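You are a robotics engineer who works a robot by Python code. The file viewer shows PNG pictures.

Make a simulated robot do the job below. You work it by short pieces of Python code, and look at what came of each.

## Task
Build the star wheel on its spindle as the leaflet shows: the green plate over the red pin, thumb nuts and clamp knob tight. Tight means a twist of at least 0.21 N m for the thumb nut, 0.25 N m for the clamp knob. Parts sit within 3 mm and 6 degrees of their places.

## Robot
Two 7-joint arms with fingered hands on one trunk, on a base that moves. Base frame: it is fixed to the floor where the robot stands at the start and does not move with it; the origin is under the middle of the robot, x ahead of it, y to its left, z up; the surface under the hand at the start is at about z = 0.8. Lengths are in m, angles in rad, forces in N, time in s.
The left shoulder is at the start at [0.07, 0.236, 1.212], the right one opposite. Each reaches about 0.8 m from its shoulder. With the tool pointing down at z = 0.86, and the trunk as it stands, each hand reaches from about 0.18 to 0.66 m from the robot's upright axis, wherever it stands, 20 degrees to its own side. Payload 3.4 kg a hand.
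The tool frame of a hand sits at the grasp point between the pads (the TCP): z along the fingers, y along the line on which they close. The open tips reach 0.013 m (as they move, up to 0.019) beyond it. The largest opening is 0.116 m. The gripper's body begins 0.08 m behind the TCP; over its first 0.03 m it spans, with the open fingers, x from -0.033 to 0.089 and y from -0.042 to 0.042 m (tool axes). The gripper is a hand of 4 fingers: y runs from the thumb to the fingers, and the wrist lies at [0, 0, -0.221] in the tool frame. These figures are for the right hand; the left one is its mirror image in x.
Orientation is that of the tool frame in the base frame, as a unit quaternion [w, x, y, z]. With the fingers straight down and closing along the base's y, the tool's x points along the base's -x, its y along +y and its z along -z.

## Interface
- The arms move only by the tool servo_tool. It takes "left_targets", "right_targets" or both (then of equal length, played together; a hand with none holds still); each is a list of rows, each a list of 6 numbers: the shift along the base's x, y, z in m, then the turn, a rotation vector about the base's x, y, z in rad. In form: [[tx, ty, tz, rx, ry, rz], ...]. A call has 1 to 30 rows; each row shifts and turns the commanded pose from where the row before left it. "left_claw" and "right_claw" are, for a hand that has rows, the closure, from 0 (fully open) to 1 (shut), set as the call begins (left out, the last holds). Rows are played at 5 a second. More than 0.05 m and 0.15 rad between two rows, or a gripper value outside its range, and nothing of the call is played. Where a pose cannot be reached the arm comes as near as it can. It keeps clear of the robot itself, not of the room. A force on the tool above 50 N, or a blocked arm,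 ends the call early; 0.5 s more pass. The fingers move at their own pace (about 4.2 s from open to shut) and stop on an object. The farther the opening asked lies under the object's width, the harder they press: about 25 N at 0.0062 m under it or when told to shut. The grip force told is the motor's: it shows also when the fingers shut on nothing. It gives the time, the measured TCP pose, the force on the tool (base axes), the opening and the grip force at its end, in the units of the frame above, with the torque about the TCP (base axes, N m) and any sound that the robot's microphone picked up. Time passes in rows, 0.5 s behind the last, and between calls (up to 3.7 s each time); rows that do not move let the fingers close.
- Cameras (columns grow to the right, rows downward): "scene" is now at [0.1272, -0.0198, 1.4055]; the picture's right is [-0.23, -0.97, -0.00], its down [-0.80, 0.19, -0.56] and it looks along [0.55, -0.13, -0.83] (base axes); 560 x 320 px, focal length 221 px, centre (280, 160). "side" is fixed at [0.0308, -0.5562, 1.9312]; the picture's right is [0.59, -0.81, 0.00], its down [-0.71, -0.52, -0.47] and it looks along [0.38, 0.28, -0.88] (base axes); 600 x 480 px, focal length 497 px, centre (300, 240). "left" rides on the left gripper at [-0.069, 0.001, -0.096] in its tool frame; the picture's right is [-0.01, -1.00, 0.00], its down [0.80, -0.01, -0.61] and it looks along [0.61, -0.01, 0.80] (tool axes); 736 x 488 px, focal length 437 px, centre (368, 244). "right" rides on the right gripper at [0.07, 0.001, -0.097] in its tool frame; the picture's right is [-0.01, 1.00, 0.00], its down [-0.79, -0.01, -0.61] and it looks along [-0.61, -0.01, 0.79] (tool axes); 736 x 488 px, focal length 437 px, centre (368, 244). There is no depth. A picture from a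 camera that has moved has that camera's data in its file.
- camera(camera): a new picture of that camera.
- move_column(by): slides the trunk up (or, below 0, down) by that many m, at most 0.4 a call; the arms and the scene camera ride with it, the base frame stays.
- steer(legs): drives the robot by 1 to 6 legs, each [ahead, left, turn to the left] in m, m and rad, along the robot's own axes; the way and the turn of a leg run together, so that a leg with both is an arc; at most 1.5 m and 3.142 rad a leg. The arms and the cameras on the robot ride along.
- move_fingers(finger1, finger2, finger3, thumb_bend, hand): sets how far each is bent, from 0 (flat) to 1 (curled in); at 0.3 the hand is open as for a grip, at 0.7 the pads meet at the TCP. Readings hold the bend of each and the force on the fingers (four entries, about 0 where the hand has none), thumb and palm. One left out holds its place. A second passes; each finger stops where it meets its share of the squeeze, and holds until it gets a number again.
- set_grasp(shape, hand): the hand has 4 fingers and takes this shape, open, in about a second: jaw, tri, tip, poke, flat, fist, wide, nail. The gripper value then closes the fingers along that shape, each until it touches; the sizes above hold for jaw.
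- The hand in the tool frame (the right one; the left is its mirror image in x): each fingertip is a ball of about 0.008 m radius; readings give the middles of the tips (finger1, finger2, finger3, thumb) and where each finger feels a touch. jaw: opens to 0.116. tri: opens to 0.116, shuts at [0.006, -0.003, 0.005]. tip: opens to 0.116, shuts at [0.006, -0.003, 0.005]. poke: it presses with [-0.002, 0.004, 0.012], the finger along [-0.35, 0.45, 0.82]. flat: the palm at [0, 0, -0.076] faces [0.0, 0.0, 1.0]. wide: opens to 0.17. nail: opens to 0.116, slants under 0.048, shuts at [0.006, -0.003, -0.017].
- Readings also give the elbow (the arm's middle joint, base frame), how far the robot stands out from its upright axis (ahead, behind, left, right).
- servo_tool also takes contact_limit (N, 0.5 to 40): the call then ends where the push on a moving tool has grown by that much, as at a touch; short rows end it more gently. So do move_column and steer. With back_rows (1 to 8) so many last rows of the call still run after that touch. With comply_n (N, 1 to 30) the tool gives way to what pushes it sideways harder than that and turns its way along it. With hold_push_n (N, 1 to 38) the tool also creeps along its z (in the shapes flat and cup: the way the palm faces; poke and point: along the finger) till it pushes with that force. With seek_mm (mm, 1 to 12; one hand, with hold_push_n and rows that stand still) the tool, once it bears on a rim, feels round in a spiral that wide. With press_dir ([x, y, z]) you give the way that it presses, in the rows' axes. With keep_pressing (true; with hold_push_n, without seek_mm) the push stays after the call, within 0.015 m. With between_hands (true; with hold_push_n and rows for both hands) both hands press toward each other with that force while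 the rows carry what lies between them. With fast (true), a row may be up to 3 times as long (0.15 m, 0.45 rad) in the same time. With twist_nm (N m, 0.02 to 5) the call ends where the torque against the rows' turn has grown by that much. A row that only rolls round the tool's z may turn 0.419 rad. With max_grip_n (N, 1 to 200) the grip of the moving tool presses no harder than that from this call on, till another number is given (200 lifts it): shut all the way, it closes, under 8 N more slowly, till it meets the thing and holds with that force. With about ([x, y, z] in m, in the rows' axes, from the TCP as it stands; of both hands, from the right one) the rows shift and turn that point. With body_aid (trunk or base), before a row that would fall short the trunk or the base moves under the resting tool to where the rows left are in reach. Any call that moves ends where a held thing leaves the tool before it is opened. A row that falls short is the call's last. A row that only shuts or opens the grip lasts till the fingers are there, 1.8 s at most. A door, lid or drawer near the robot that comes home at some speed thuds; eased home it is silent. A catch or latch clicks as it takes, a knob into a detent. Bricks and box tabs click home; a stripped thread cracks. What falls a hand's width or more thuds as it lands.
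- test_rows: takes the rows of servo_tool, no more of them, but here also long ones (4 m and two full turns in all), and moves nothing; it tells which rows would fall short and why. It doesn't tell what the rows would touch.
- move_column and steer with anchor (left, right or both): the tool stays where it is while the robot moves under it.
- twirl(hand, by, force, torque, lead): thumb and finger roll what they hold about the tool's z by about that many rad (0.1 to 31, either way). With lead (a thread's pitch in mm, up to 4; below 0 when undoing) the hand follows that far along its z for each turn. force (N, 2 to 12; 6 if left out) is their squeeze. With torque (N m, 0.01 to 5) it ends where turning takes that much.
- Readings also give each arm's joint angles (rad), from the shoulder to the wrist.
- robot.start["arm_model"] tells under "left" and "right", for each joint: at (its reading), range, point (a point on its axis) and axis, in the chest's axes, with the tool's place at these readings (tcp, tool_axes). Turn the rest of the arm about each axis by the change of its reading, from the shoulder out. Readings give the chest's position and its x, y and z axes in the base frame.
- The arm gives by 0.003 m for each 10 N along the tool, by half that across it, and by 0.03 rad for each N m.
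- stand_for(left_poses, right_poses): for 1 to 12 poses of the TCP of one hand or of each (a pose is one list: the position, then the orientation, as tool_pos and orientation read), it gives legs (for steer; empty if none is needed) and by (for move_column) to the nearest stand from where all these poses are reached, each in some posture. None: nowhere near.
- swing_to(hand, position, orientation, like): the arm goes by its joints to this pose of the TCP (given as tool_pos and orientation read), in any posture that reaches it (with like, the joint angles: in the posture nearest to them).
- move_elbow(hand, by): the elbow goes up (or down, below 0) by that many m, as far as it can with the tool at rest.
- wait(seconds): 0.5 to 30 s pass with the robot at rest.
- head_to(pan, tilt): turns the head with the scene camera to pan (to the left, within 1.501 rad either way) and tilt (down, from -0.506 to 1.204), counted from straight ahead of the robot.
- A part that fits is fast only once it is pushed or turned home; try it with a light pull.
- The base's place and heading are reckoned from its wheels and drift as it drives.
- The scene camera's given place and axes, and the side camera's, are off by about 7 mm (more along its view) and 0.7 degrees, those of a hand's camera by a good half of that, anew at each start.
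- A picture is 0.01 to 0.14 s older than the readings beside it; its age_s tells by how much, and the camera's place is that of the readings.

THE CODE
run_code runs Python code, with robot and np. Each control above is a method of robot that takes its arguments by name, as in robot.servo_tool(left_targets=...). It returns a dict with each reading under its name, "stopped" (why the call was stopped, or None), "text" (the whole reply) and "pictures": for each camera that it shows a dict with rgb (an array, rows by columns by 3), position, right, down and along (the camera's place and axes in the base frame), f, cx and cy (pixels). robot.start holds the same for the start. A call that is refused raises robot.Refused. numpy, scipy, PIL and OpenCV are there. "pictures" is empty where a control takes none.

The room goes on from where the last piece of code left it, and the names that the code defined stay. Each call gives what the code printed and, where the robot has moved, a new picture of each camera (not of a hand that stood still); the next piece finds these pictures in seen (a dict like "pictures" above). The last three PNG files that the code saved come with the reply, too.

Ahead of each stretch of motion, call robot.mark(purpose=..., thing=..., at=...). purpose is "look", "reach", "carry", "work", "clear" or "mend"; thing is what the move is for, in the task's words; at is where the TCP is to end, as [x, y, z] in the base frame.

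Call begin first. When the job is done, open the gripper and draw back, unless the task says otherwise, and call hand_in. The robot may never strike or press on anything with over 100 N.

Request:
begin()

```text
The code runs in /workdir/runs/start0.
clock: 0.0
left_tool_pos: [0.4101, -0.038, 1.2338]
left_orientation: [-0.001, 0.0, 1.0, 0.0]
left_ft_force: [0.3, 0.0, -0.2]
left_ft_torque: [0.01, 0.01, 0.0]
left_gripper_width: 0.1158
left_grasp_force: 0.1
left_shape: jaw
left_bend: [0.3, 0.3, 0.3, 0.3]
left_finger forces: [0.0, 0.0, 0.0, 0.0, 0.1, 0.0]
left_fingertips: [[-0.0188, 0.0657, 0.0054], [0.0188, 0.0662, 0.0048], [0.0191, -0.0664, 0.0047], [-0.0194, -0.0661, 0.0055]]
left_joint angles: [1.946, 0.054, -1.236, 1.283, -1.283, 1.998, -0.216]
left_elbow: [0.3211, 0.2242, 1.3228]
right_tool_pos: [0.3282, -0.3897, 0.9882]
right_orientation: [-0.002, 0.0, 1.0, 0.0]
right_ft_force: [-0.7, 0.4, -0.4]
right_ft_torque: [-0.03, 0.0, 0.0]
right_gripper_width: 0.1159
right_grasp_force: 0.1
right_shape: jaw
right_bend: [0.3, 0.3, 0.3, 0.3]
right_finger forces: [0.1, 0.0, 0.1, 0.0, 0.0, 0.0]
right_fingertips: [[0.0186, 0.0663, 0.0051], [-0.0196, 0.0658, 0.0052], [-0.0186, -0.0657, 0.0051], [0.0189, -0.0655, 0.0046]]
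right_joint angles: [0.293, 2.042, -0.504, 2.265, 1.826, -1.159, -1.115]
right_elbow: [0.0615, -0.4856, 1.3247]
trunk travel left (down, up): [-0.719, 0.221]
robot x, y, heading: [0.0055, 0.001, 0.0]
stands out: [0.506, 0.263, 0.297, 0.562]
chest position: [0.0028, -0.0018, 1.2125]
chest axes: [[1.0, 0.0, -0.0021], [0.0, 1.0, 0.0016], [0.0021, -0.0016, 1.0]]
head pan, tilt: [-0.232, 0.969]
at 0 s; pictures: scene, right, left, side
```

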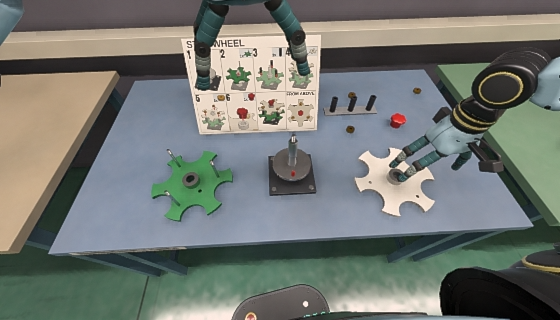

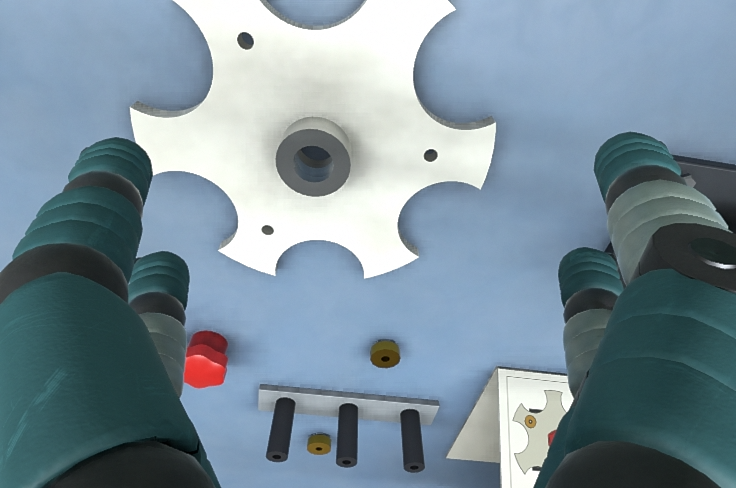

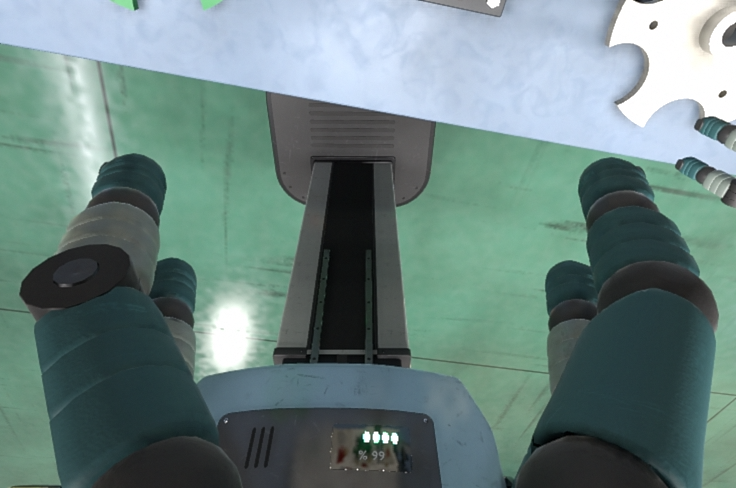

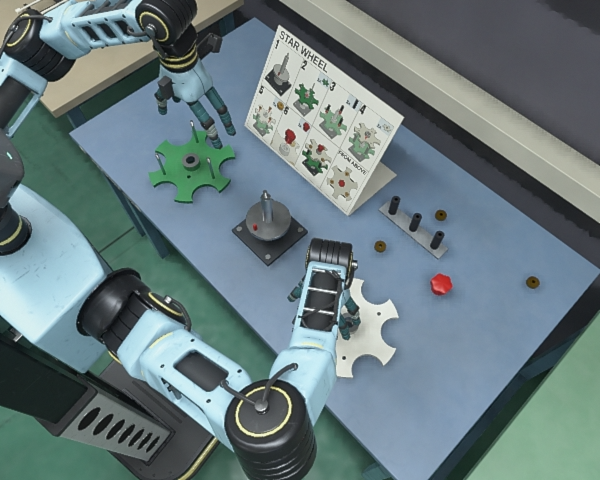

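```python
from PIL import Image
import json
S=robot.start
print(S.keys())
P=S['pictures']
for k,v in P.items():
    print(k,{a:(b if a!='rgb' else b.shape) for a,b in v.items()})
def crop(p,box,s,name):
    im=Image.fromarray(p['rgb'] if isinstance(p,dict) else p).crop(box)
    im=im.resize((int(im.width*s),int(im.height*s)),Image.LANCZOS); im.save(name)
crop(P['scene'],(170,25,340,145),7,'a.png')
crop(P['side'],(235,15,415,225),5,'b.png')
print(S['arm_model'])
```

```text
dict_keys(['stopped', 'text', 'clock', 'left_tool_pos', 'left_orientation', 'left_ft_force', 'left_ft_torque', 'left_gripper_width', 'left_grasp_force', 'left_shape', 'left_bend', 'left_finger forces', 'left_fingertips', 'left_joint angles', 'left_elbow', 'right_tool_pos', 'right_orientation', 'right_ft_force', 'right_ft_torque', 'right_gripper_width', 'right_grasp_force', 'right_shape', 'right_bend', 'right_finger forces', 'right_fingertips', 'right_joint angles', 'right_elbow', 'trunk travel left (down, up)', 'robot x, y, heading', 'stands out', 'chest position', 'chest axes', 'head pan, tilt', 'pictures', 'arm_model'])
scene {'position': array([ 0.1272, -0.0198,  1.4055]), 'right': array([-0.2299, -0.9732, -0.0011]), 'down': array([-0.8029,  0.1902, -0.565 ]), 'along': array([ 0.5501, -0.129 , -0.8251]), 'f': 221.3, 'cx': 280.0, 'cy': 160.0, 'age_s': 0.092, 'rgb': (320, 560, 3)}
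right {'position': array([ 0.2609, -0.3875,  1.0873]), 'right': array([0.0094, 1.    , 0.0012]), 'down': array([ 0.7955, -0.0083,  0.606 ]), 'along': array([ 0.606 , -0.0048, -0.7955]), 'f': 436.9, 'cx': 368.0, 'cy': 244.0, 'age_s': 0.09, 'rgb': (488, 736, 3)}
left {'position': array([ 0.4793, -0.0377,  1.3292]), 'right': array([ 0.0095, -1.    , -0.0025]), 'down': array([-0.794 , -0.009 ,  0.6078]), 'along': array([-0.6078, -0.0038, -0.7941]), 'f': 436.9, 'cx': 368.0, 'cy': 244.0, 'age_s': 0.078, 'rgb': (488, 736, 3)}
side {'position': array([ 0.0308, -0.5562,  1.9312]), 'right': array([ 0.5925, -0.8056,  0.    ]), 'down': array([-0.7118, -0.5235, -0.4683]), 'along': array([ 0.3773,  0.2775, -0.8836]), 'f': 496.9, 'cx': 300.0, 'cy': 240.0, 'age_s': 0.079, 'rgb': (480, 600, 3)}
{'left': {'at': [1.94691, 0.0548, -1.23604, 1.28247, -1.28282, 1.99858, -0.2159], 'range': [[-1.15192, 2.96706], [-0.40143, 2.56563], [-2.56563, 2.56563], [0.03491, 2.51327], [-2.86234, 2.86234], [-2.00713, 2.00713], [-3.00197, 3.00197]], 'point': [[0.0674, 0.1711, 0.0], [0.0674, 0.238, -0.0001], [0.1436, 0.2426, 0.0301], [0.3191, 0.2262, 0.11], [0.364, 0.1491, 0.158], [0.404, -0.0341, 0.2441], [0.4042, -0.0342, 0.1891]], 'axis': [[0.0, -1.0, 0.0016], [-0.3692, 0.0015, 0.9293], [-0.9279, -0.0554, -0.3686], [0.3655, -0.3295, -0.8706], [-0.1936, 0.8879, -0.4173], [0.9768, 0.2143, 0.0027], [-0.0033, 0.0021, 1.0]], 'slides': [False, False, False, False, False, False, False], 'tcp': [0.4047, -0.0346, 0.0227], 'tool_axes': [[-1.0, -0.0001, -0.0033], [-0.0001, 1.0, -0.0021], [0.0033, -0.0021, -1.0]]}, 'right': {'at': [0.29374, 2.04151, -0.50492, 2.26561, 1.82474, -1.15855, -1.11544], 'range': [[-1.15192, 2.96706], [-0.40143, 2.56563], [-2.56563, 2.56563], [0.03491, 2.51327], [-2.86234, 2.86234], [-2.00713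, 2.00713], [-3.00197, 3.00197]], 'point': [[0.0674, -0.1673, 0.0005], [0.0674, -0.2342, 0.0006], [0.0566, -0.3072, 0.0363], [0.0589, -0.484, 0.1152], [0.1537, -0.4687, 0.0831], [0.3238, -0.3858, 0.0007], [0.324, -0.386, -0.0543]], 'axis': [[0.0, -1.0, 0.0016], [-0.9565, -0.0005, -0.2916], [-0.1323, -0.8905, 0.4352], [0.2352, 0.3984, 0.8866], [0.8244, 0.4014, -0.3991], [0.4393, -0.8983, 0.0037], [0.0032, -0.0026, -1.0]], 'slides': [False, False, False, False, False, False, False], 'tcp': [0.3245, -0.3864, -0.2207], 'tool_axes': [[-1.0, 0.0006, -0.0032], [0.0006, 1.0, -0.0026], [0.0032, -0.0026, -1.0]]}}
at 0 s; pictures: a.png, b.png
```

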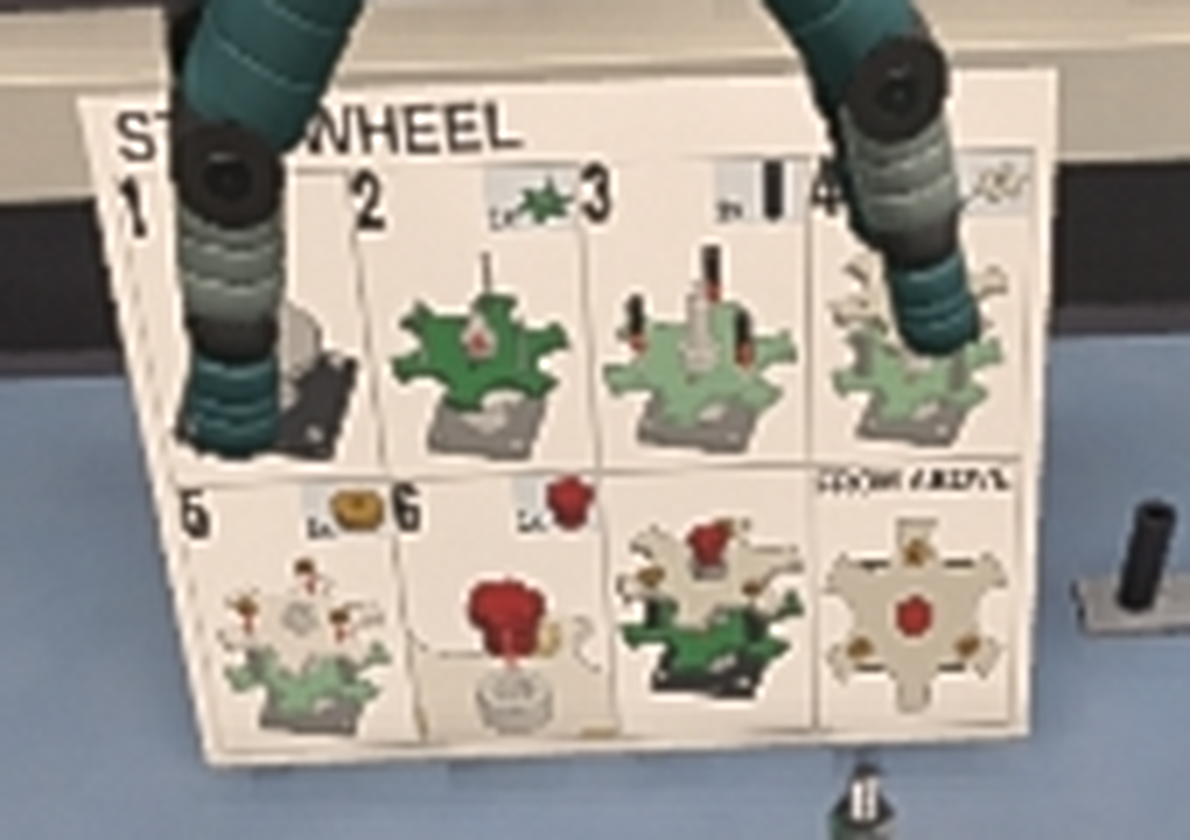

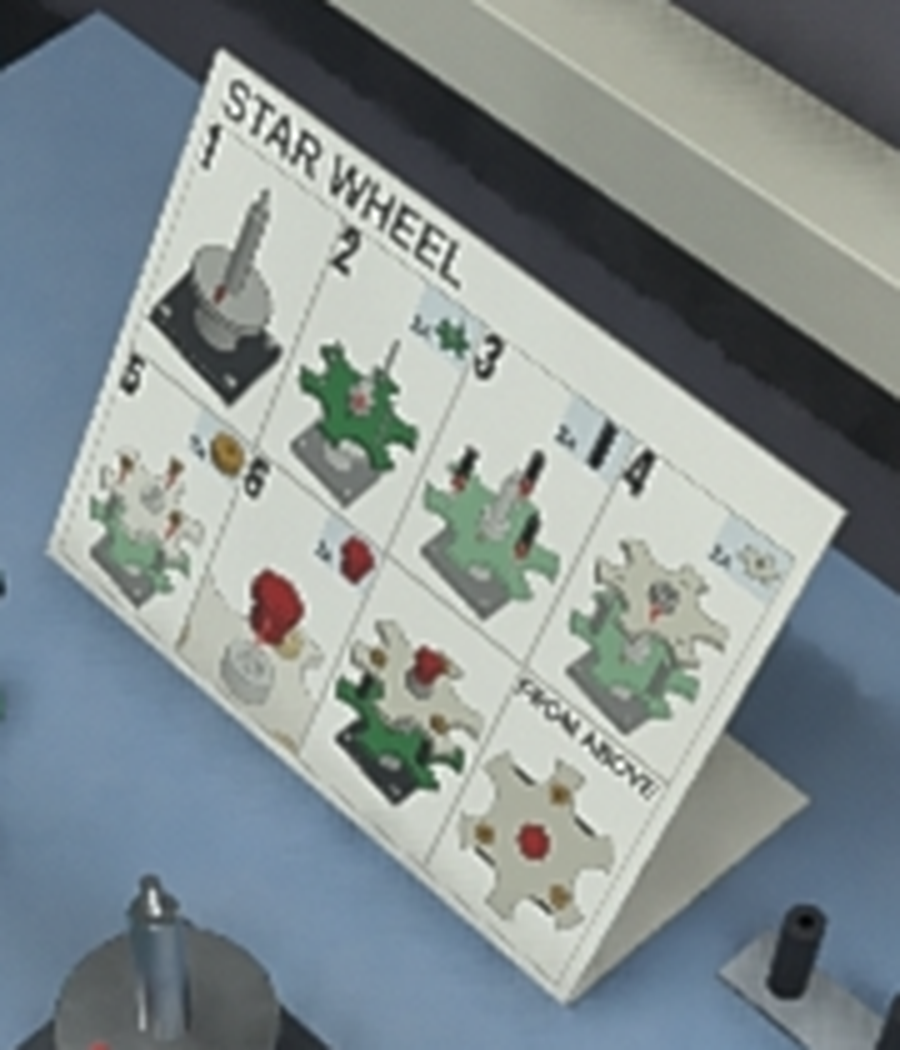

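```python
def avg(cam,n=6):
    ps=[robot.camera(camera=cam)['pictures'][cam] for i in range(n)]
    p=dict(ps[-1]); p['rgb']=np.mean([q['rgb'].astype(float) for q in ps],0).round().astype(np.uint8)
    return p
A0={c:avg(c) for c in ['scene','side','right','left']}
crop(A0['scene'],(140,125,330,230),7,'a.png')
crop(A0['side'],(135,105,320,275),6,'b.png')
crop(A0['side'],(360,180,550,310),6,'c.png')
```

```text
at 0 s; pictures: a.png, b.png, c.png
```

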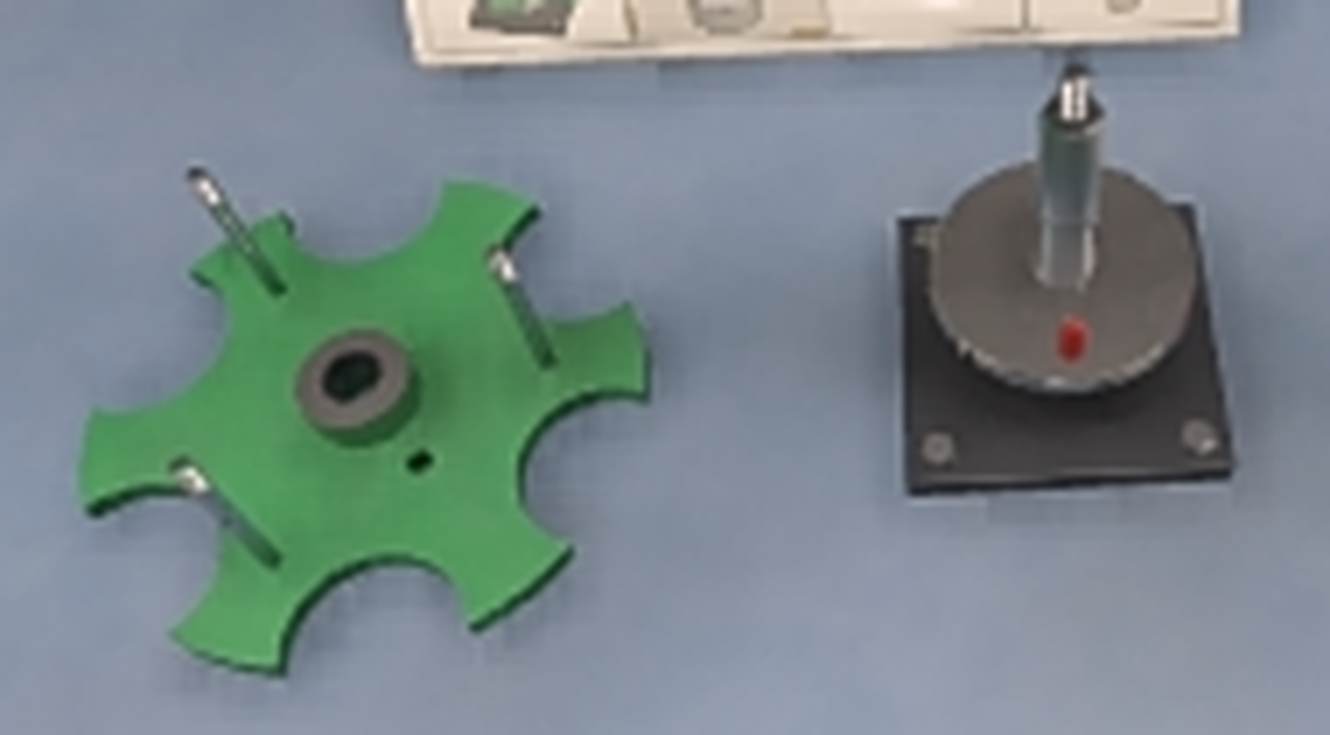

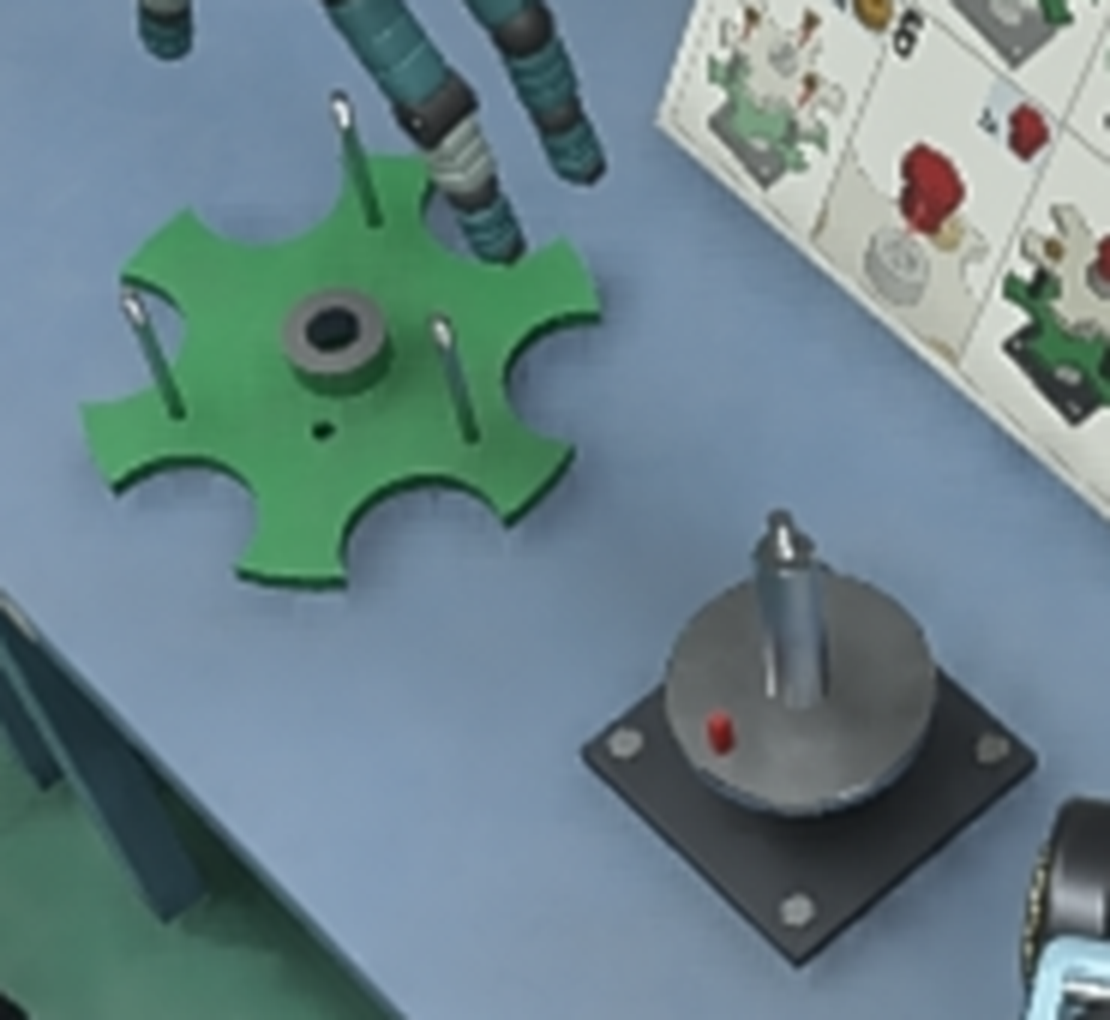

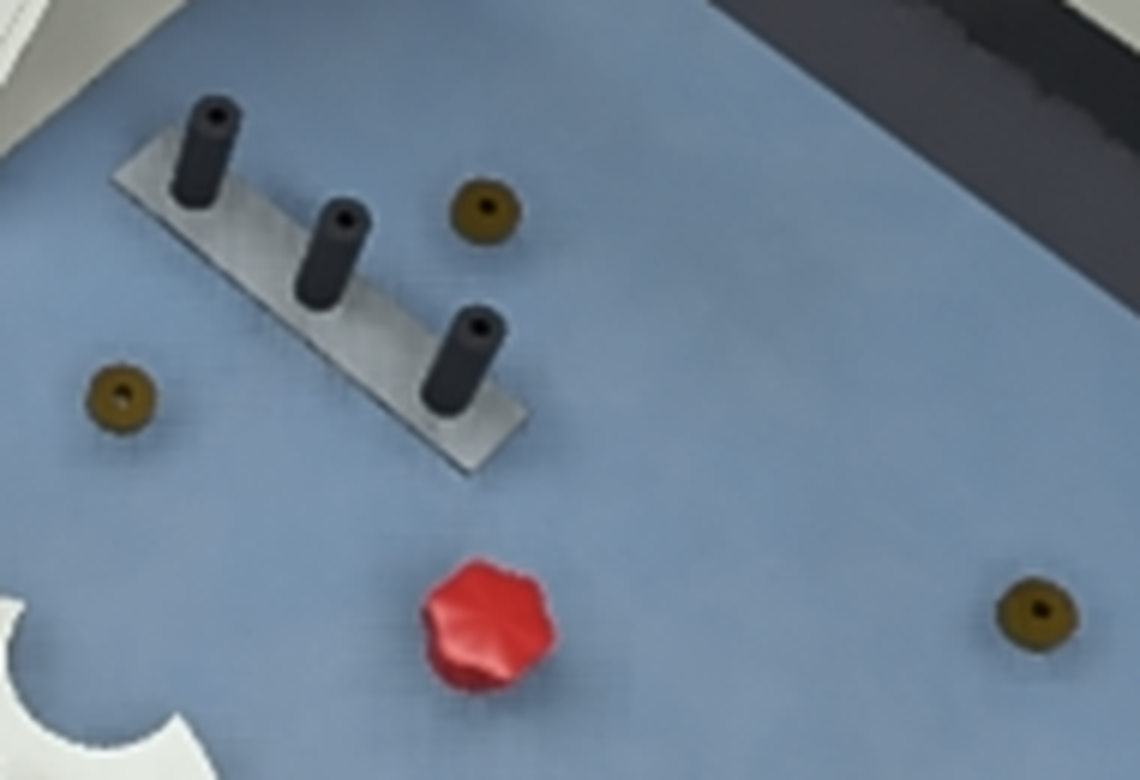

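```python
np.set_printoptions(precision=4,suppress=True,linewidth=150)
def ray(p,uv):
    d=p['along']+p['right']*(uv[0]-p['cx'])/p['f']+p['down']*(uv[1]-p['cy'])/p['f']
    return np.array(p['position']),d/np.linalg.norm(d)
def onz(p,uv,z):
    o,d=ray(p,uv); return o+d*(z-o[2])/d[2]
def proj(p,X):
    v=np.array(X)-p['position']
    return np.stack([p['cx']+p['f']*(v@p['right'])/(v@p['along']),p['cy']+p['f']*(v@p['down'])/(v@p['along'])],-1)
def tri(*obs):
    M=np.zeros((3,3));b=np.zeros(3);rs=[]
    for p,uv in obs:
        o,d=ray(p,uv);Q=np.eye(3)-np.outer(d,d);M+=Q;b+=Q@o;rs.append((o,Q))
    X=np.linalg.solve(M,b)
    return X,[round(float(np.linalg.norm(Q@(X-o))),4) for o,Q in rs]
sc=lambda x,y:(140+x/7,125+y/7)
sd=lambda x,y:(135+x/6,105+y/6)
pts={'hubtop':((352,378),(332,328)),'pinhole':((419,461),(322,430)),
's1top':((197,174),(339,97)),'s1bot':((281,290),(376,223)),
's2top':((497,252),(440,320)),'s2bot':((549,363),(473,438)),
's3top':((181,464),(130,297)),'s3bot':((276,563),(179,414)),
'spintop':((1076,70),(780,516)),'pintop':((1073,326),(719,718)),'pinbot':((1071,352),(723,746)),
'boltNL':((937,447),(625,741)),'boltNR':((1198,436),(796,909)),
'cornerNL':((908,484),(582,752)),'cornerNR':((1235,468),(797,958)),
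'leafL':((422,68),(657,120))}
for k,(a,b) in pts.items():
    print(k,*tri((A0['scene'],sc(*a)),(A0['side'],sd(*b))))
crop(A0['scene'],(310,75,450,225),7,'a.png')
crop(A0['right'],(110,0,520,300),3,'b.png')
crop(A0['right'],(170,310,520,488),4,'c.png')
```

```text
hubtop [0.5139 0.1707 0.8325] [0.0091, 0.0091]
pinhole [0.4758 0.1473 0.8173] [0.0085, 0.0085]
s1top [0.5866 0.2139 0.8933] [0.0078, 0.0078]
s1bot [0.5829 0.2099 0.8102] [0.0087, 0.0087]
s2top [0.5153 0.0923 0.8989] [0.0085, 0.0085]
s2bot [0.5138 0.0908 0.8142] [0.009, 0.009]
s3top [0.4483 0.2112 0.895 ] [0.0075, 0.0075]
s3bot [0.4438 0.2061 0.8158] [0.0091, 0.0091]
spintop [ 0.4743 -0.1311  0.9969] [0.009, 0.009]
pintop [ 0.4318 -0.1239  0.8972] [0.0095, 0.0095]
pinbot [ 0.4314 -0.1243  0.8768] [0.0089, 0.0089]
boltNL [ 0.4286 -0.068   0.8254] [0.0089, 0.0089]
boltNR [ 0.4076 -0.1756  0.8281] [0.0094, 0.0094]
cornerNL [ 0.4169 -0.0533  0.8189] [0.0081, 0.0081]
cornerNR [ 0.3922 -0.1876  0.8229] [0.0093, 0.0093]
leafL [0.7136 0.1455 0.8029] [0.0102, 0.0102]
at 0 s; pictures: a.png, b.png, c.png
```

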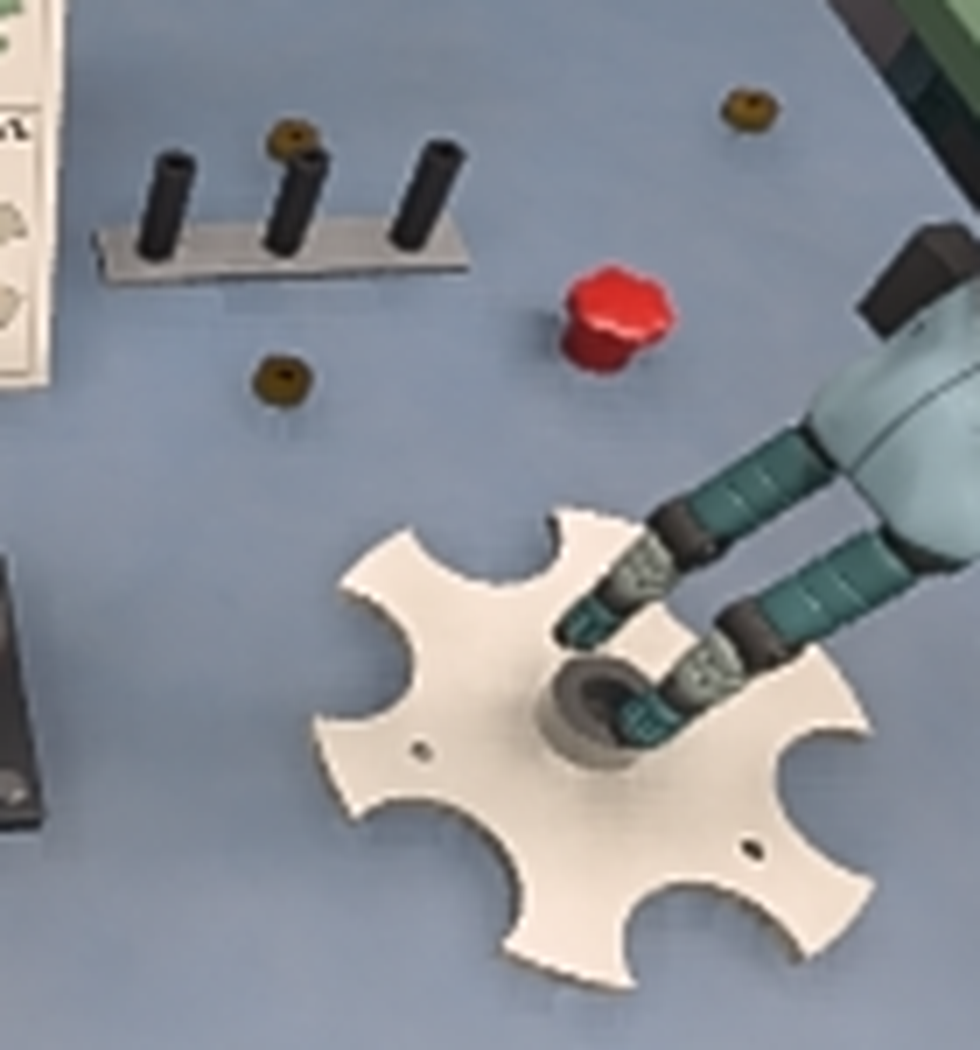

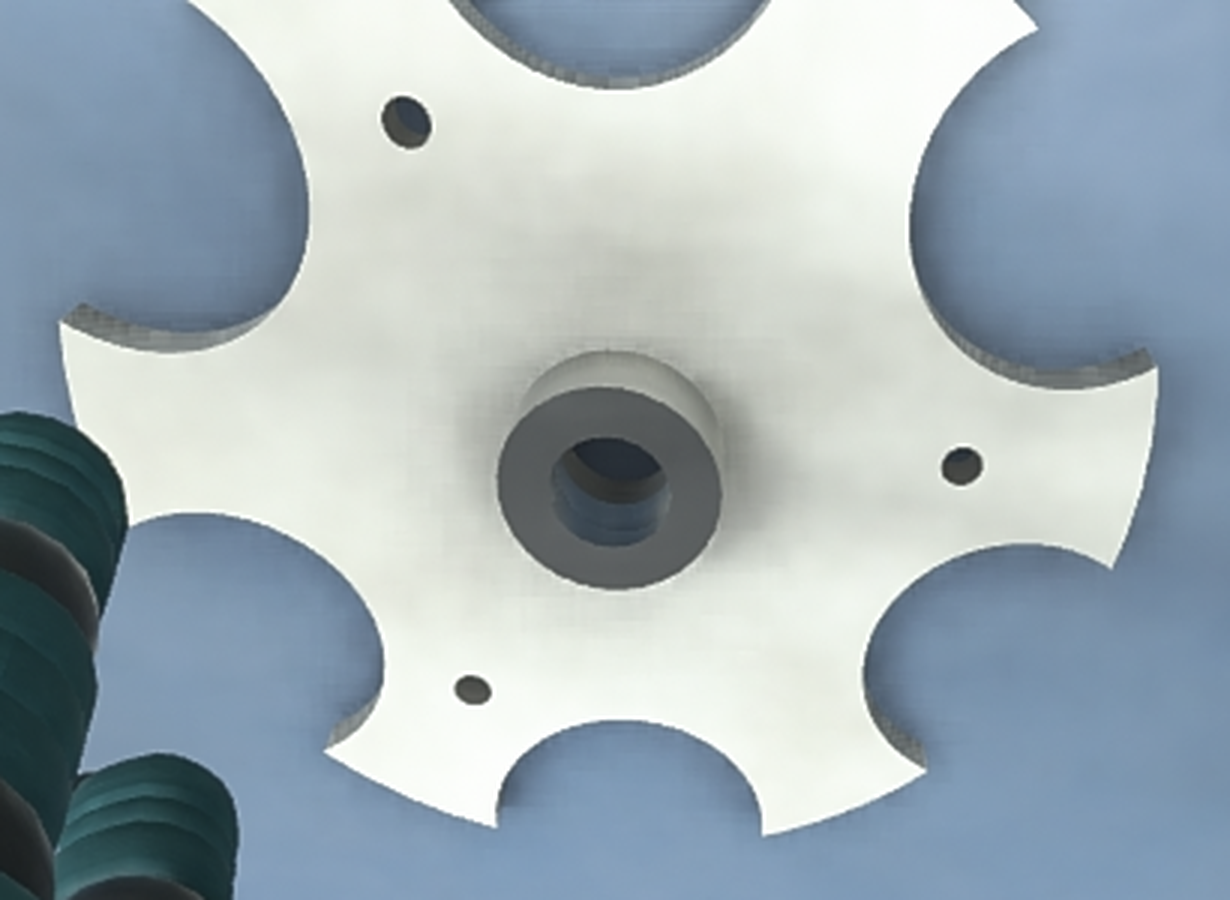

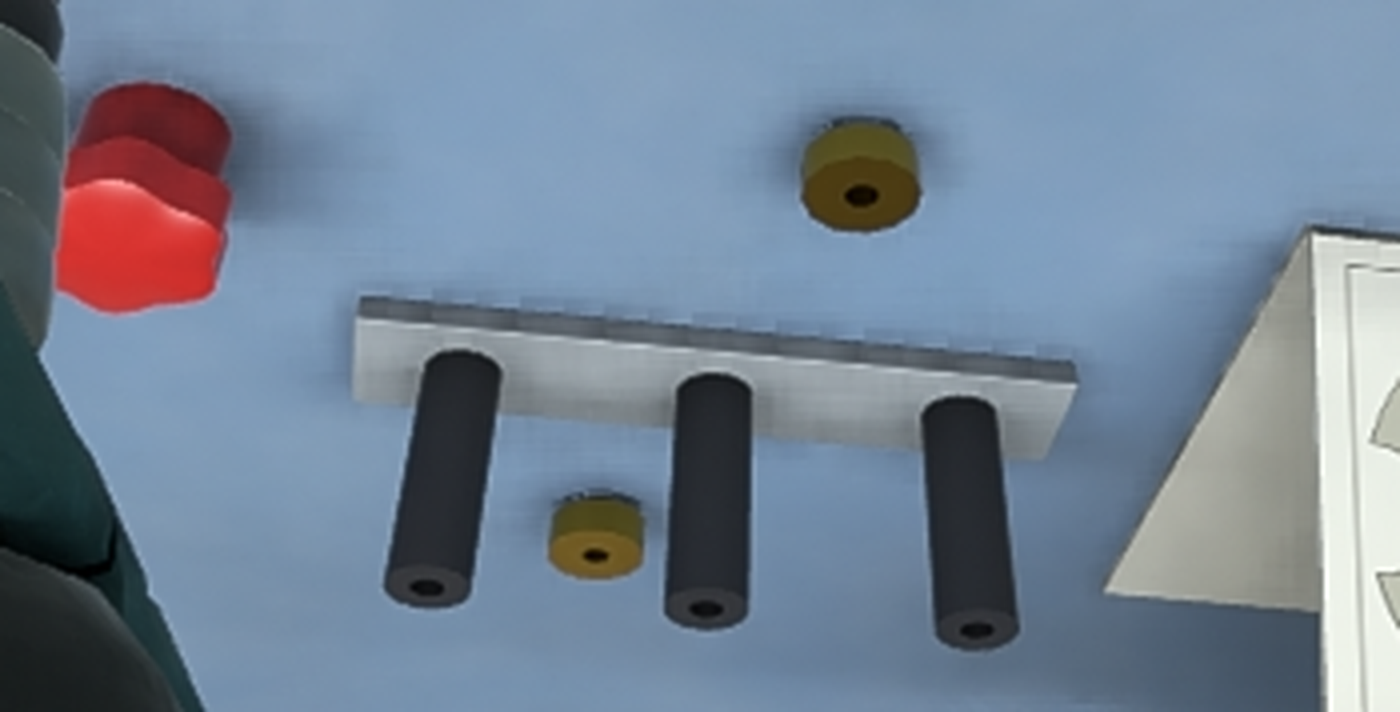

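```python
crop(A0['side'],(270,230,420,390),7,'a.png')
crop(A0['left'],(400,0,736,220),4,'b.png')
crop(A0['side'],(140,60,250,160),9,'c.png')
r=robot.camera(camera='right'); print(r['text'])
for k in A0: print(k,A0[k]['position'],A0[k]['along'])
```

```text
taken
scene [ 0.1272 -0.0198  1.4055] [ 0.5501 -0.129  -0.8251]
side [ 0.0308 -0.5562  1.9312] [ 0.3773  0.2775 -0.8836]
right [ 0.2609 -0.3875  1.0873] [ 0.606  -0.0048 -0.7955]
left [ 0.4793 -0.0377  1.3292] [-0.6078 -0.0038 -0.7941]
at 0 s; pictures: a.png, b.png, c.png
```

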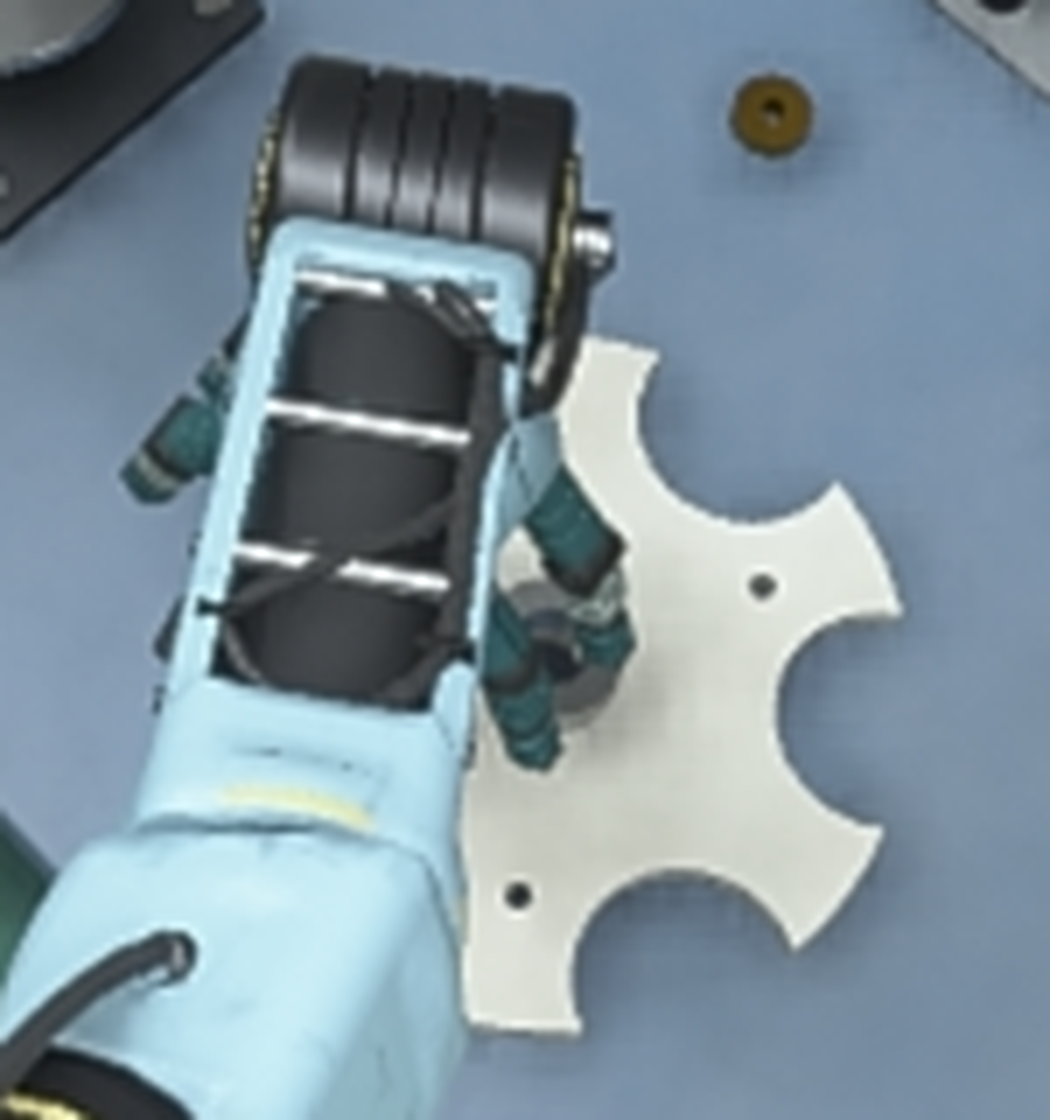

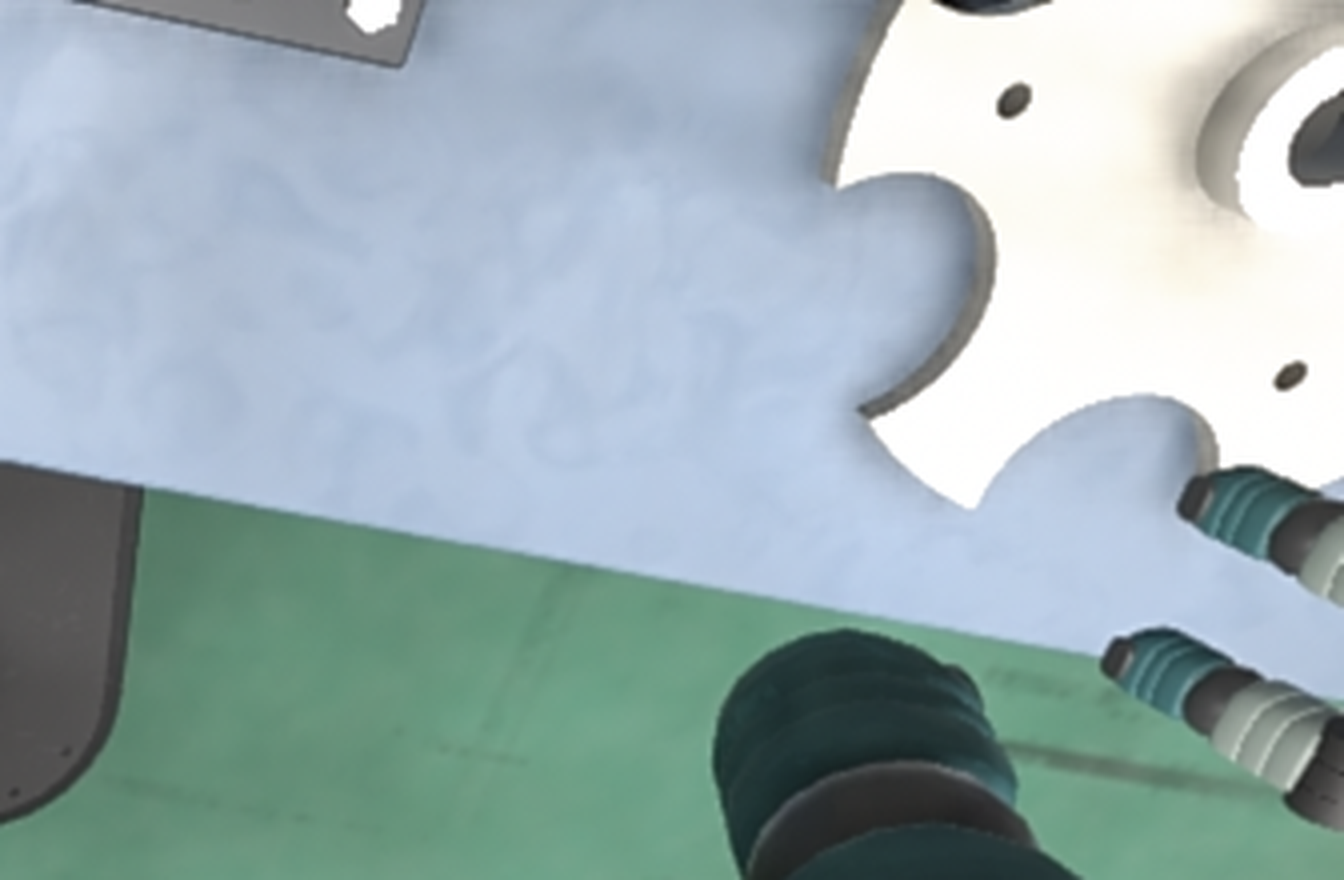

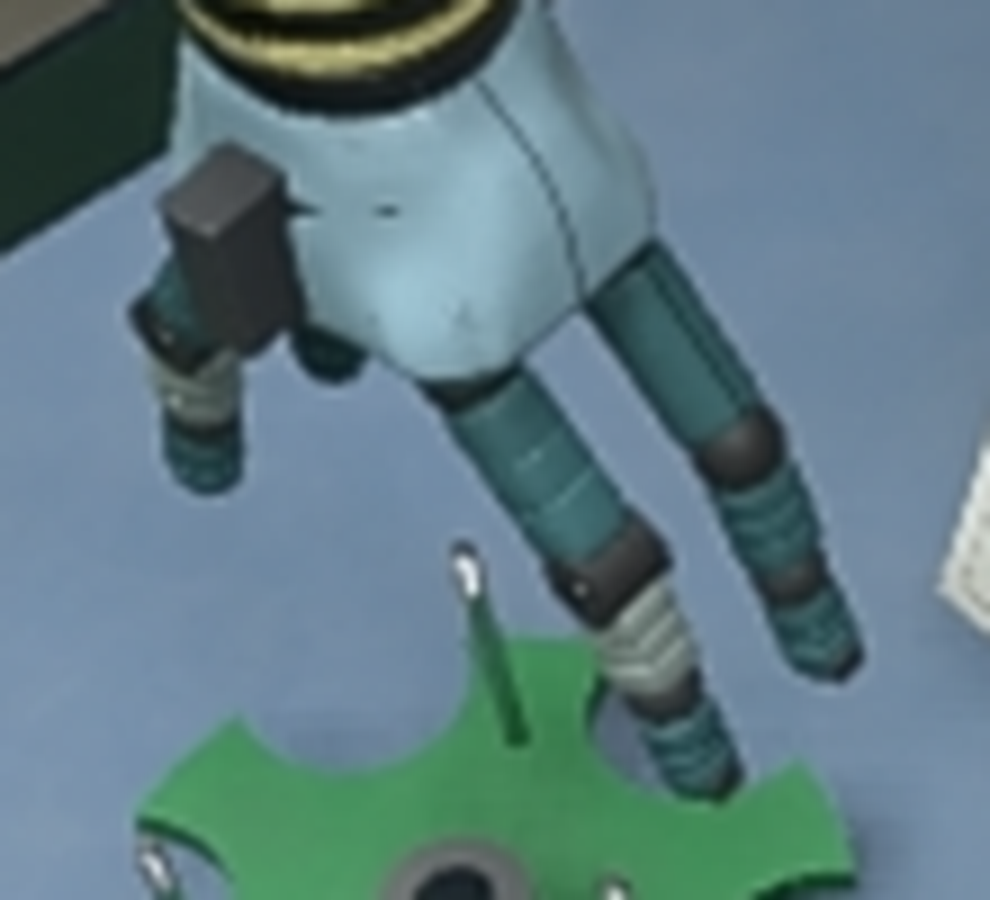

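```python
from scipy.optimize import least_squares
from scipy.spatial.transform import Rotation as Rot
def Rq(q): return Rot.from_quat([q[1],q[2],q[3],q[0]]).as_matrix()
def qR(R):
    q=Rot.from_matrix(R).as_quat(); return [q[3],q[0],q[1],q[2]]
PIC={'scene0':('scene',A0['scene']),'side0':('side',A0['side']),'right0':('right',A0['right']),'left0':('left',A0['left'])}
OBS=[]
def add(pic,off,s,d,sig=0.4):
    for k,(x,y) in d.items(): OBS.append((pic,k,(off[0]+x/s,off[1]+y/s),sig))
add('scene0',(140,125),7,{k:v[0] for k,v in pts.items()})
add('side0',(135,105),6,{k:v[1] for k,v in pts.items()})
add('right0',(110,0),3,dict(Hy=(962,466),Hf=(473,690),Hn=(406,122),T0a=(1159,367),T0b=(1113,569),T1a=(927,771),T1b=(763,836),T2a=(497,828),T2b=(324,752),T3b=(59,321),T5b=(1039,28),whub=(610,493)))
add('scene0',(310,75),7,dict(T0a=(355,818),T0b=(314,717),T1a=(339,584),T1b=(411,526),T2a=(553,507),T3b=(873,731),T4a=(876,883),T5a=(635,987),T5b=(503,943),Hy=(421,750),Hn=(753,850),
  sp1=(176,160),sp2=(309,157),sp3=(444,150),nutA=(284,375),nutB=(295,136),nutC=(753,105),knob=(622,302),rk1=(105,281),rk2=(470,265),leafR=(47,386),whub=(606,699)))
add('side0',(270,230),7,dict(T1b=(659,351),T2a=(838,481),T2b=(904,612),T3b=(796,951),T4a=(582,1031),Hf=(762,585),Hn=(518,895)))
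add('left0',(400,0),4,dict(Hy=(1014,101),Hn=(1290,375),T0a=(836,188),T5b=(869,419),T5a=(974,510),cornerNR=(401,66),boltNR=(373,8)))
add('right0',(170,310),4,dict(sp1=(977,630),sp2=(706,608),sp3=(427,587),nutA=(861,195),nutB=(595,555),rk1=(1077,383),rk2=(356,317),rk3=(353,400),leafR=(1309,232)))
add('side0',(360,180),6,dict(sp1=(217,116),sp2=(346,218),sp3=(480,327),nutA=(123,395),nutB=(487,207),nutC=(1041,610),knob=(490,618),rk1=(110,177),rk2=(469,474),rk3=(528,413)))
add('side0',(235,15),5,dict(leafR=(567,1001),leafTR=(846,513),leafTL=(219,48)))
add('scene0',(170,25),7,dict(leafTR=(1058,70),leafTL=(77,98)))
KNOWN={}
for h in ['left','right']:
    for i,t in enumerate(S[h+'_fingertips']): KNOWN[h+str(i)]=(np.array(S[h+'_tool_pos'])+Rq(S[h+'_orientation'])@t,0.002)
print(KNOWN)
add('side0',(140,60),9,dict(left1=(203,462),left0=(332,348),left2=(700,765),left3=(825,645)),1.0)
add('scene0',(310,75),7,dict(right1=(580,628),right0=(640,722)),1.0)
add('left0',(400,0),4,dict(right1=(1215,502),right0=(1138,664)),2.0)
CAMS=['scene','side','right','left']
CORR={c:np.zeros(6) for c in CAMS}
def cor(p,c):
    x=CORR[c] if isinstance(c,str) else c
    R=np.stack([p['right'],p['down'],p['along']],1)
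    q=dict(p);q['position']=p['position']+R@x[:3];R=R@Rot.from_rotvec(x[3:]).as_matrix()
    q['right'],q['down'],q['along']=R.T;return q
SAMEZ=[['Hy','Hf','Hn','T0a','T0b','T1a','T1b','T2a','T2b','T3b','T4a','T5a','T5b','pinhole','s1bot','s2bot','s3bot'],['sp1','sp2','sp3'],['nutA','nutB','nutC'],['s1top','s2top','s3top'],['leafL','leafR'],['leafTL','leafTR'],['rk1','rk2','rk3']]
SAMEXY=[('s1top','s1bot'),('s2top','s2bot'),('s3top','s3bot'),('pintop','pinbot')]
def bundle(verbose=True):
    names=sorted({o[1] for o in OBS})
    X0=[]
    for n in names:
        ob=[(cor(PIC[o[0]][1],PIC[o[0]][0]),o[2]) for o in OBS if o[1]==n]
        X0.append(KNOWN[n][0] if n in KNOWN else tri(*ob)[0] if len(ob)>1 else onz(*ob[0],0.82))
    ix={n:i for i,n in enumerate(names)}
    pics=list(PIC)
    def res(x):
        C={c:x[6*i:6*i+6] for i,c in enumerate(CAMS)}
        D=x[24:24+6*len(pics)].reshape(-1,6);X=x[24+6*len(pics):].reshape(-1,3)
        Q={k:cor(PIC[k][1],C[PIC[k][0]]+D[i]) for i,k in enumerate(pics)}
        r=[(proj(Q[o[0]],X[ix[o[1]]])-o[2])/o[3] for o in OBS]
        for c in CAMS:
            s=1 if c in('scene','side') else .55
            r.append(C[c]/(s*np.array([.005,.005,.008,.008,.008,.008])))
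        r.append((D/np.array([.0004]*3+[.001]*3)).ravel())
        for n in KNOWN:
            if n in ix: r.append((X[ix[n]]-KNOWN[n][0])/KNOWN[n][1])
        for g in SAMEZ:
            z=np.array([X[ix[n],2] for n in g if n in ix]); r.append((z-z.mean())/.0005)
        for a,b in SAMEXY: r.append((X[ix[a],:2]-X[ix[b],:2])/.0005)
        return np.concatenate(r)
    x0=np.concatenate([CORR[c] for c in CAMS]+[np.zeros(6*len(pics))]+X0)
    s=least_squares(res,x0,loss='soft_l1',f_scale=2,x_scale=.001)
    for i,c in enumerate(CAMS): CORR[c]=s.x[6*i:6*i+6]; print(c,CORR[c])
    X=s.x[24+6*len(pics):].reshape(-1,3)
    sd_=np.sqrt(np.diag(np.linalg.pinv(s.jac.T@s.jac)))[24+6*len(pics):].reshape(-1,3)
    rr=res(s.x)[:2*len(OBS)].reshape(-1,2)
    print('rms',np.sqrt((rr**2).mean()),[(o[0],o[1],e.round(1)) for o,e in zip(OBS,rr) if np.abs(e).max()>2.5])
    if verbose:
        for n in names: print(n,X[ix[n]],sd_[ix[n]])
    return {n:X[ix[n]] for n in names}
W=bundle()
```

```text
{'left0': (array([0.4289, 0.0277, 1.2284]), 0.002), 'left1': (array([0.3913, 0.0282, 1.229 ]), 0.002), 'left2': (array([ 0.391 , -0.1044,  1.2291]), 0.002), 'left3': (array([ 0.4295, -0.1041,  1.2283]), 0.002), 'right0': (array([ 0.3096, -0.3234,  0.9832]), 0.002), 'right1': (array([ 0.3478, -0.3239,  0.9829]), 0.002), 'right2': (array([ 0.3468, -0.4554,  0.983 ]), 0.002), 'right3': (array([ 0.3093, -0.4552,  0.9837]), 0.002)}
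scene [-0.0051 -0.0054  0.005   0.0012 -0.0102 -0.0035]
side [-0.0023  0.0005  0.0033 -0.0039 -0.0023 -0.0009]
right [-0.0033 -0.002  -0.001   0.0002 -0.0015 -0.0003]
left [ 0.0002 -0.0017 -0.0115  0.0006  0.0016 -0.0008]
rms 0.3689552887567648 []
Hf [ 0.4529 -0.47    0.8129] [0.0018 0.0022 0.003 ]
Hn [ 0.3178 -0.4628  0.8127] [0.0015 0.0022 0.003 ]
Hy [ 0.3914 -0.3495  0.8131] [0.0015 0.0017 0.0029]
T0a [ 0.3686 -0.3086  0.813 ] [0.0014 0.0016 0.0029]
T0b [ 0.4188 -0.3112  0.8129] [0.0016 0.0016 0.003 ]
T1a [ 0.4809 -0.352   0.8128] [0.0018 0.0018 0.003 ]
T1b [ 0.5037 -0.3964  0.813 ] [0.0019 0.0019 0.003 ]
T2a [ 0.5    -0.4704  0.8128] [0.0019 0.0023 0.003 ]
T2b [ 0.4728 -0.5128  0.8128] [0.0019 0.0025 0.003 ]
T3b [ 0.3561 -0.5436  0.8128] [0.0017 0.0026 0.003 ]
T4a [ 0.2936 -0.503   0.8128] [0.0018 0.0025 0.003 ]
T5a [ 0.275  -0.3846  0.8129] [0.0016 0.0019 0.003 ]
T5b [ 0.3029 -0.3419  0.8127] [0.0014 0.0017 0.0029]
boltNL [ 0.433  -0.0608  0.8168] [0.0021 0.0018 0.0043]
boltNR [ 0.4125 -0.1692  0.8189] [0.0015 0.0014 0.0033]
cornerNL [ 0.4212 -0.046   0.81  ] [0.0022 0.0019 0.0044]
cornerNR [ 0.3977 -0.1812  0.812 ] [0.0015 0.0014 0.0033]
hubtop [0.5129 0.1757 0.8331] [0.0032 0.0033 0.0051]
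knob [ 0.5973 -0.5508  0.836 ] [0.0026 0.0028 0.0037]
leafL [0.7113 0.1516 0.8042] [0.0034 0.0028 0.0036]
leafR [ 0.637  -0.2607  0.8042] [0.0028 0.0017 0.0035]
leafTL [0.8582 0.1261 1.0658] [0.0039 0.0027 0.0028]
leafTR [ 0.7826 -0.2879  1.0658] [0.0032 0.0019 0.0027]
left0 [0.4287 0.0279 1.2284] [0.0016 0.0017 0.0018]
left1 [0.3907 0.0281 1.2287] [0.0016 0.0017 0.0018]
left2 [ 0.3911 -0.1048  1.2289] [0.0016 0.0016 0.0018]
left3 [ 0.4295 -0.1045  1.228 ] [0.0016 0.0016 0.0018]
nutA [ 0.6063 -0.3776  0.8153] [0.0024 0.0019 0.0034]
nutB [ 0.7772 -0.456   0.8153] [0.0034 0.0025 0.0034]
nutC [ 0.7429 -0.7279  0.8152] [0.0034 0.0038 0.0034]
pinbot [ 0.4358 -0.1175  0.8693] [0.0017 0.0015 0.0035]
pinhole [0.4774 0.1544 0.8129] [0.0022 0.0025 0.003 ]
pintop [ 0.4358 -0.1175  0.8908] [0.0017 0.0014 0.0034]
right0 [ 0.3096 -0.3228  0.9838] [0.0014 0.0016 0.0018]
right1 [ 0.3469 -0.323   0.983 ] [0.0014 0.0016 0.0017]
rk1 [ 0.697  -0.3158  0.8091] [0.0029 0.0019 0.0034]
rk2 [ 0.6638 -0.5116  0.8092] [0.0028 0.0026 0.0033]
rk3 [ 0.7029 -0.5186  0.8093] [0.003  0.0027 0.0034]
s1bot [0.5801 0.2144 0.8128] [0.0025 0.0028 0.003 ]
s1top [0.5801 0.2145 0.9006] [0.0025 0.0028 0.0027]
s2bot [0.514  0.0969 0.8129] [0.0021 0.0021 0.003 ]
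s2top [0.514  0.0969 0.9005] [0.0021 0.0021 0.0027]
s3bot [0.4447 0.2125 0.8128] [0.002  0.0027 0.003 ]
s3top [0.4448 0.2125 0.9005] [0.002  0.0027 0.0027]
sp1 [ 0.7134 -0.348   0.869 ] [0.0028 0.0019 0.0031]
sp2 [ 0.7018 -0.417   0.8688] [0.0028 0.0022 0.003 ]
sp3 [ 0.6899 -0.4861  0.869 ] [0.0028 0.0025 0.003 ]
spintop [ 0.4767 -0.1247  0.9935] [0.0019 0.0015 0.003 ]
whub [ 0.389  -0.4277  0.8298] [0.0019 0.002  0.0037]
at 0 s; pictures: none, as the robot has not moved
```

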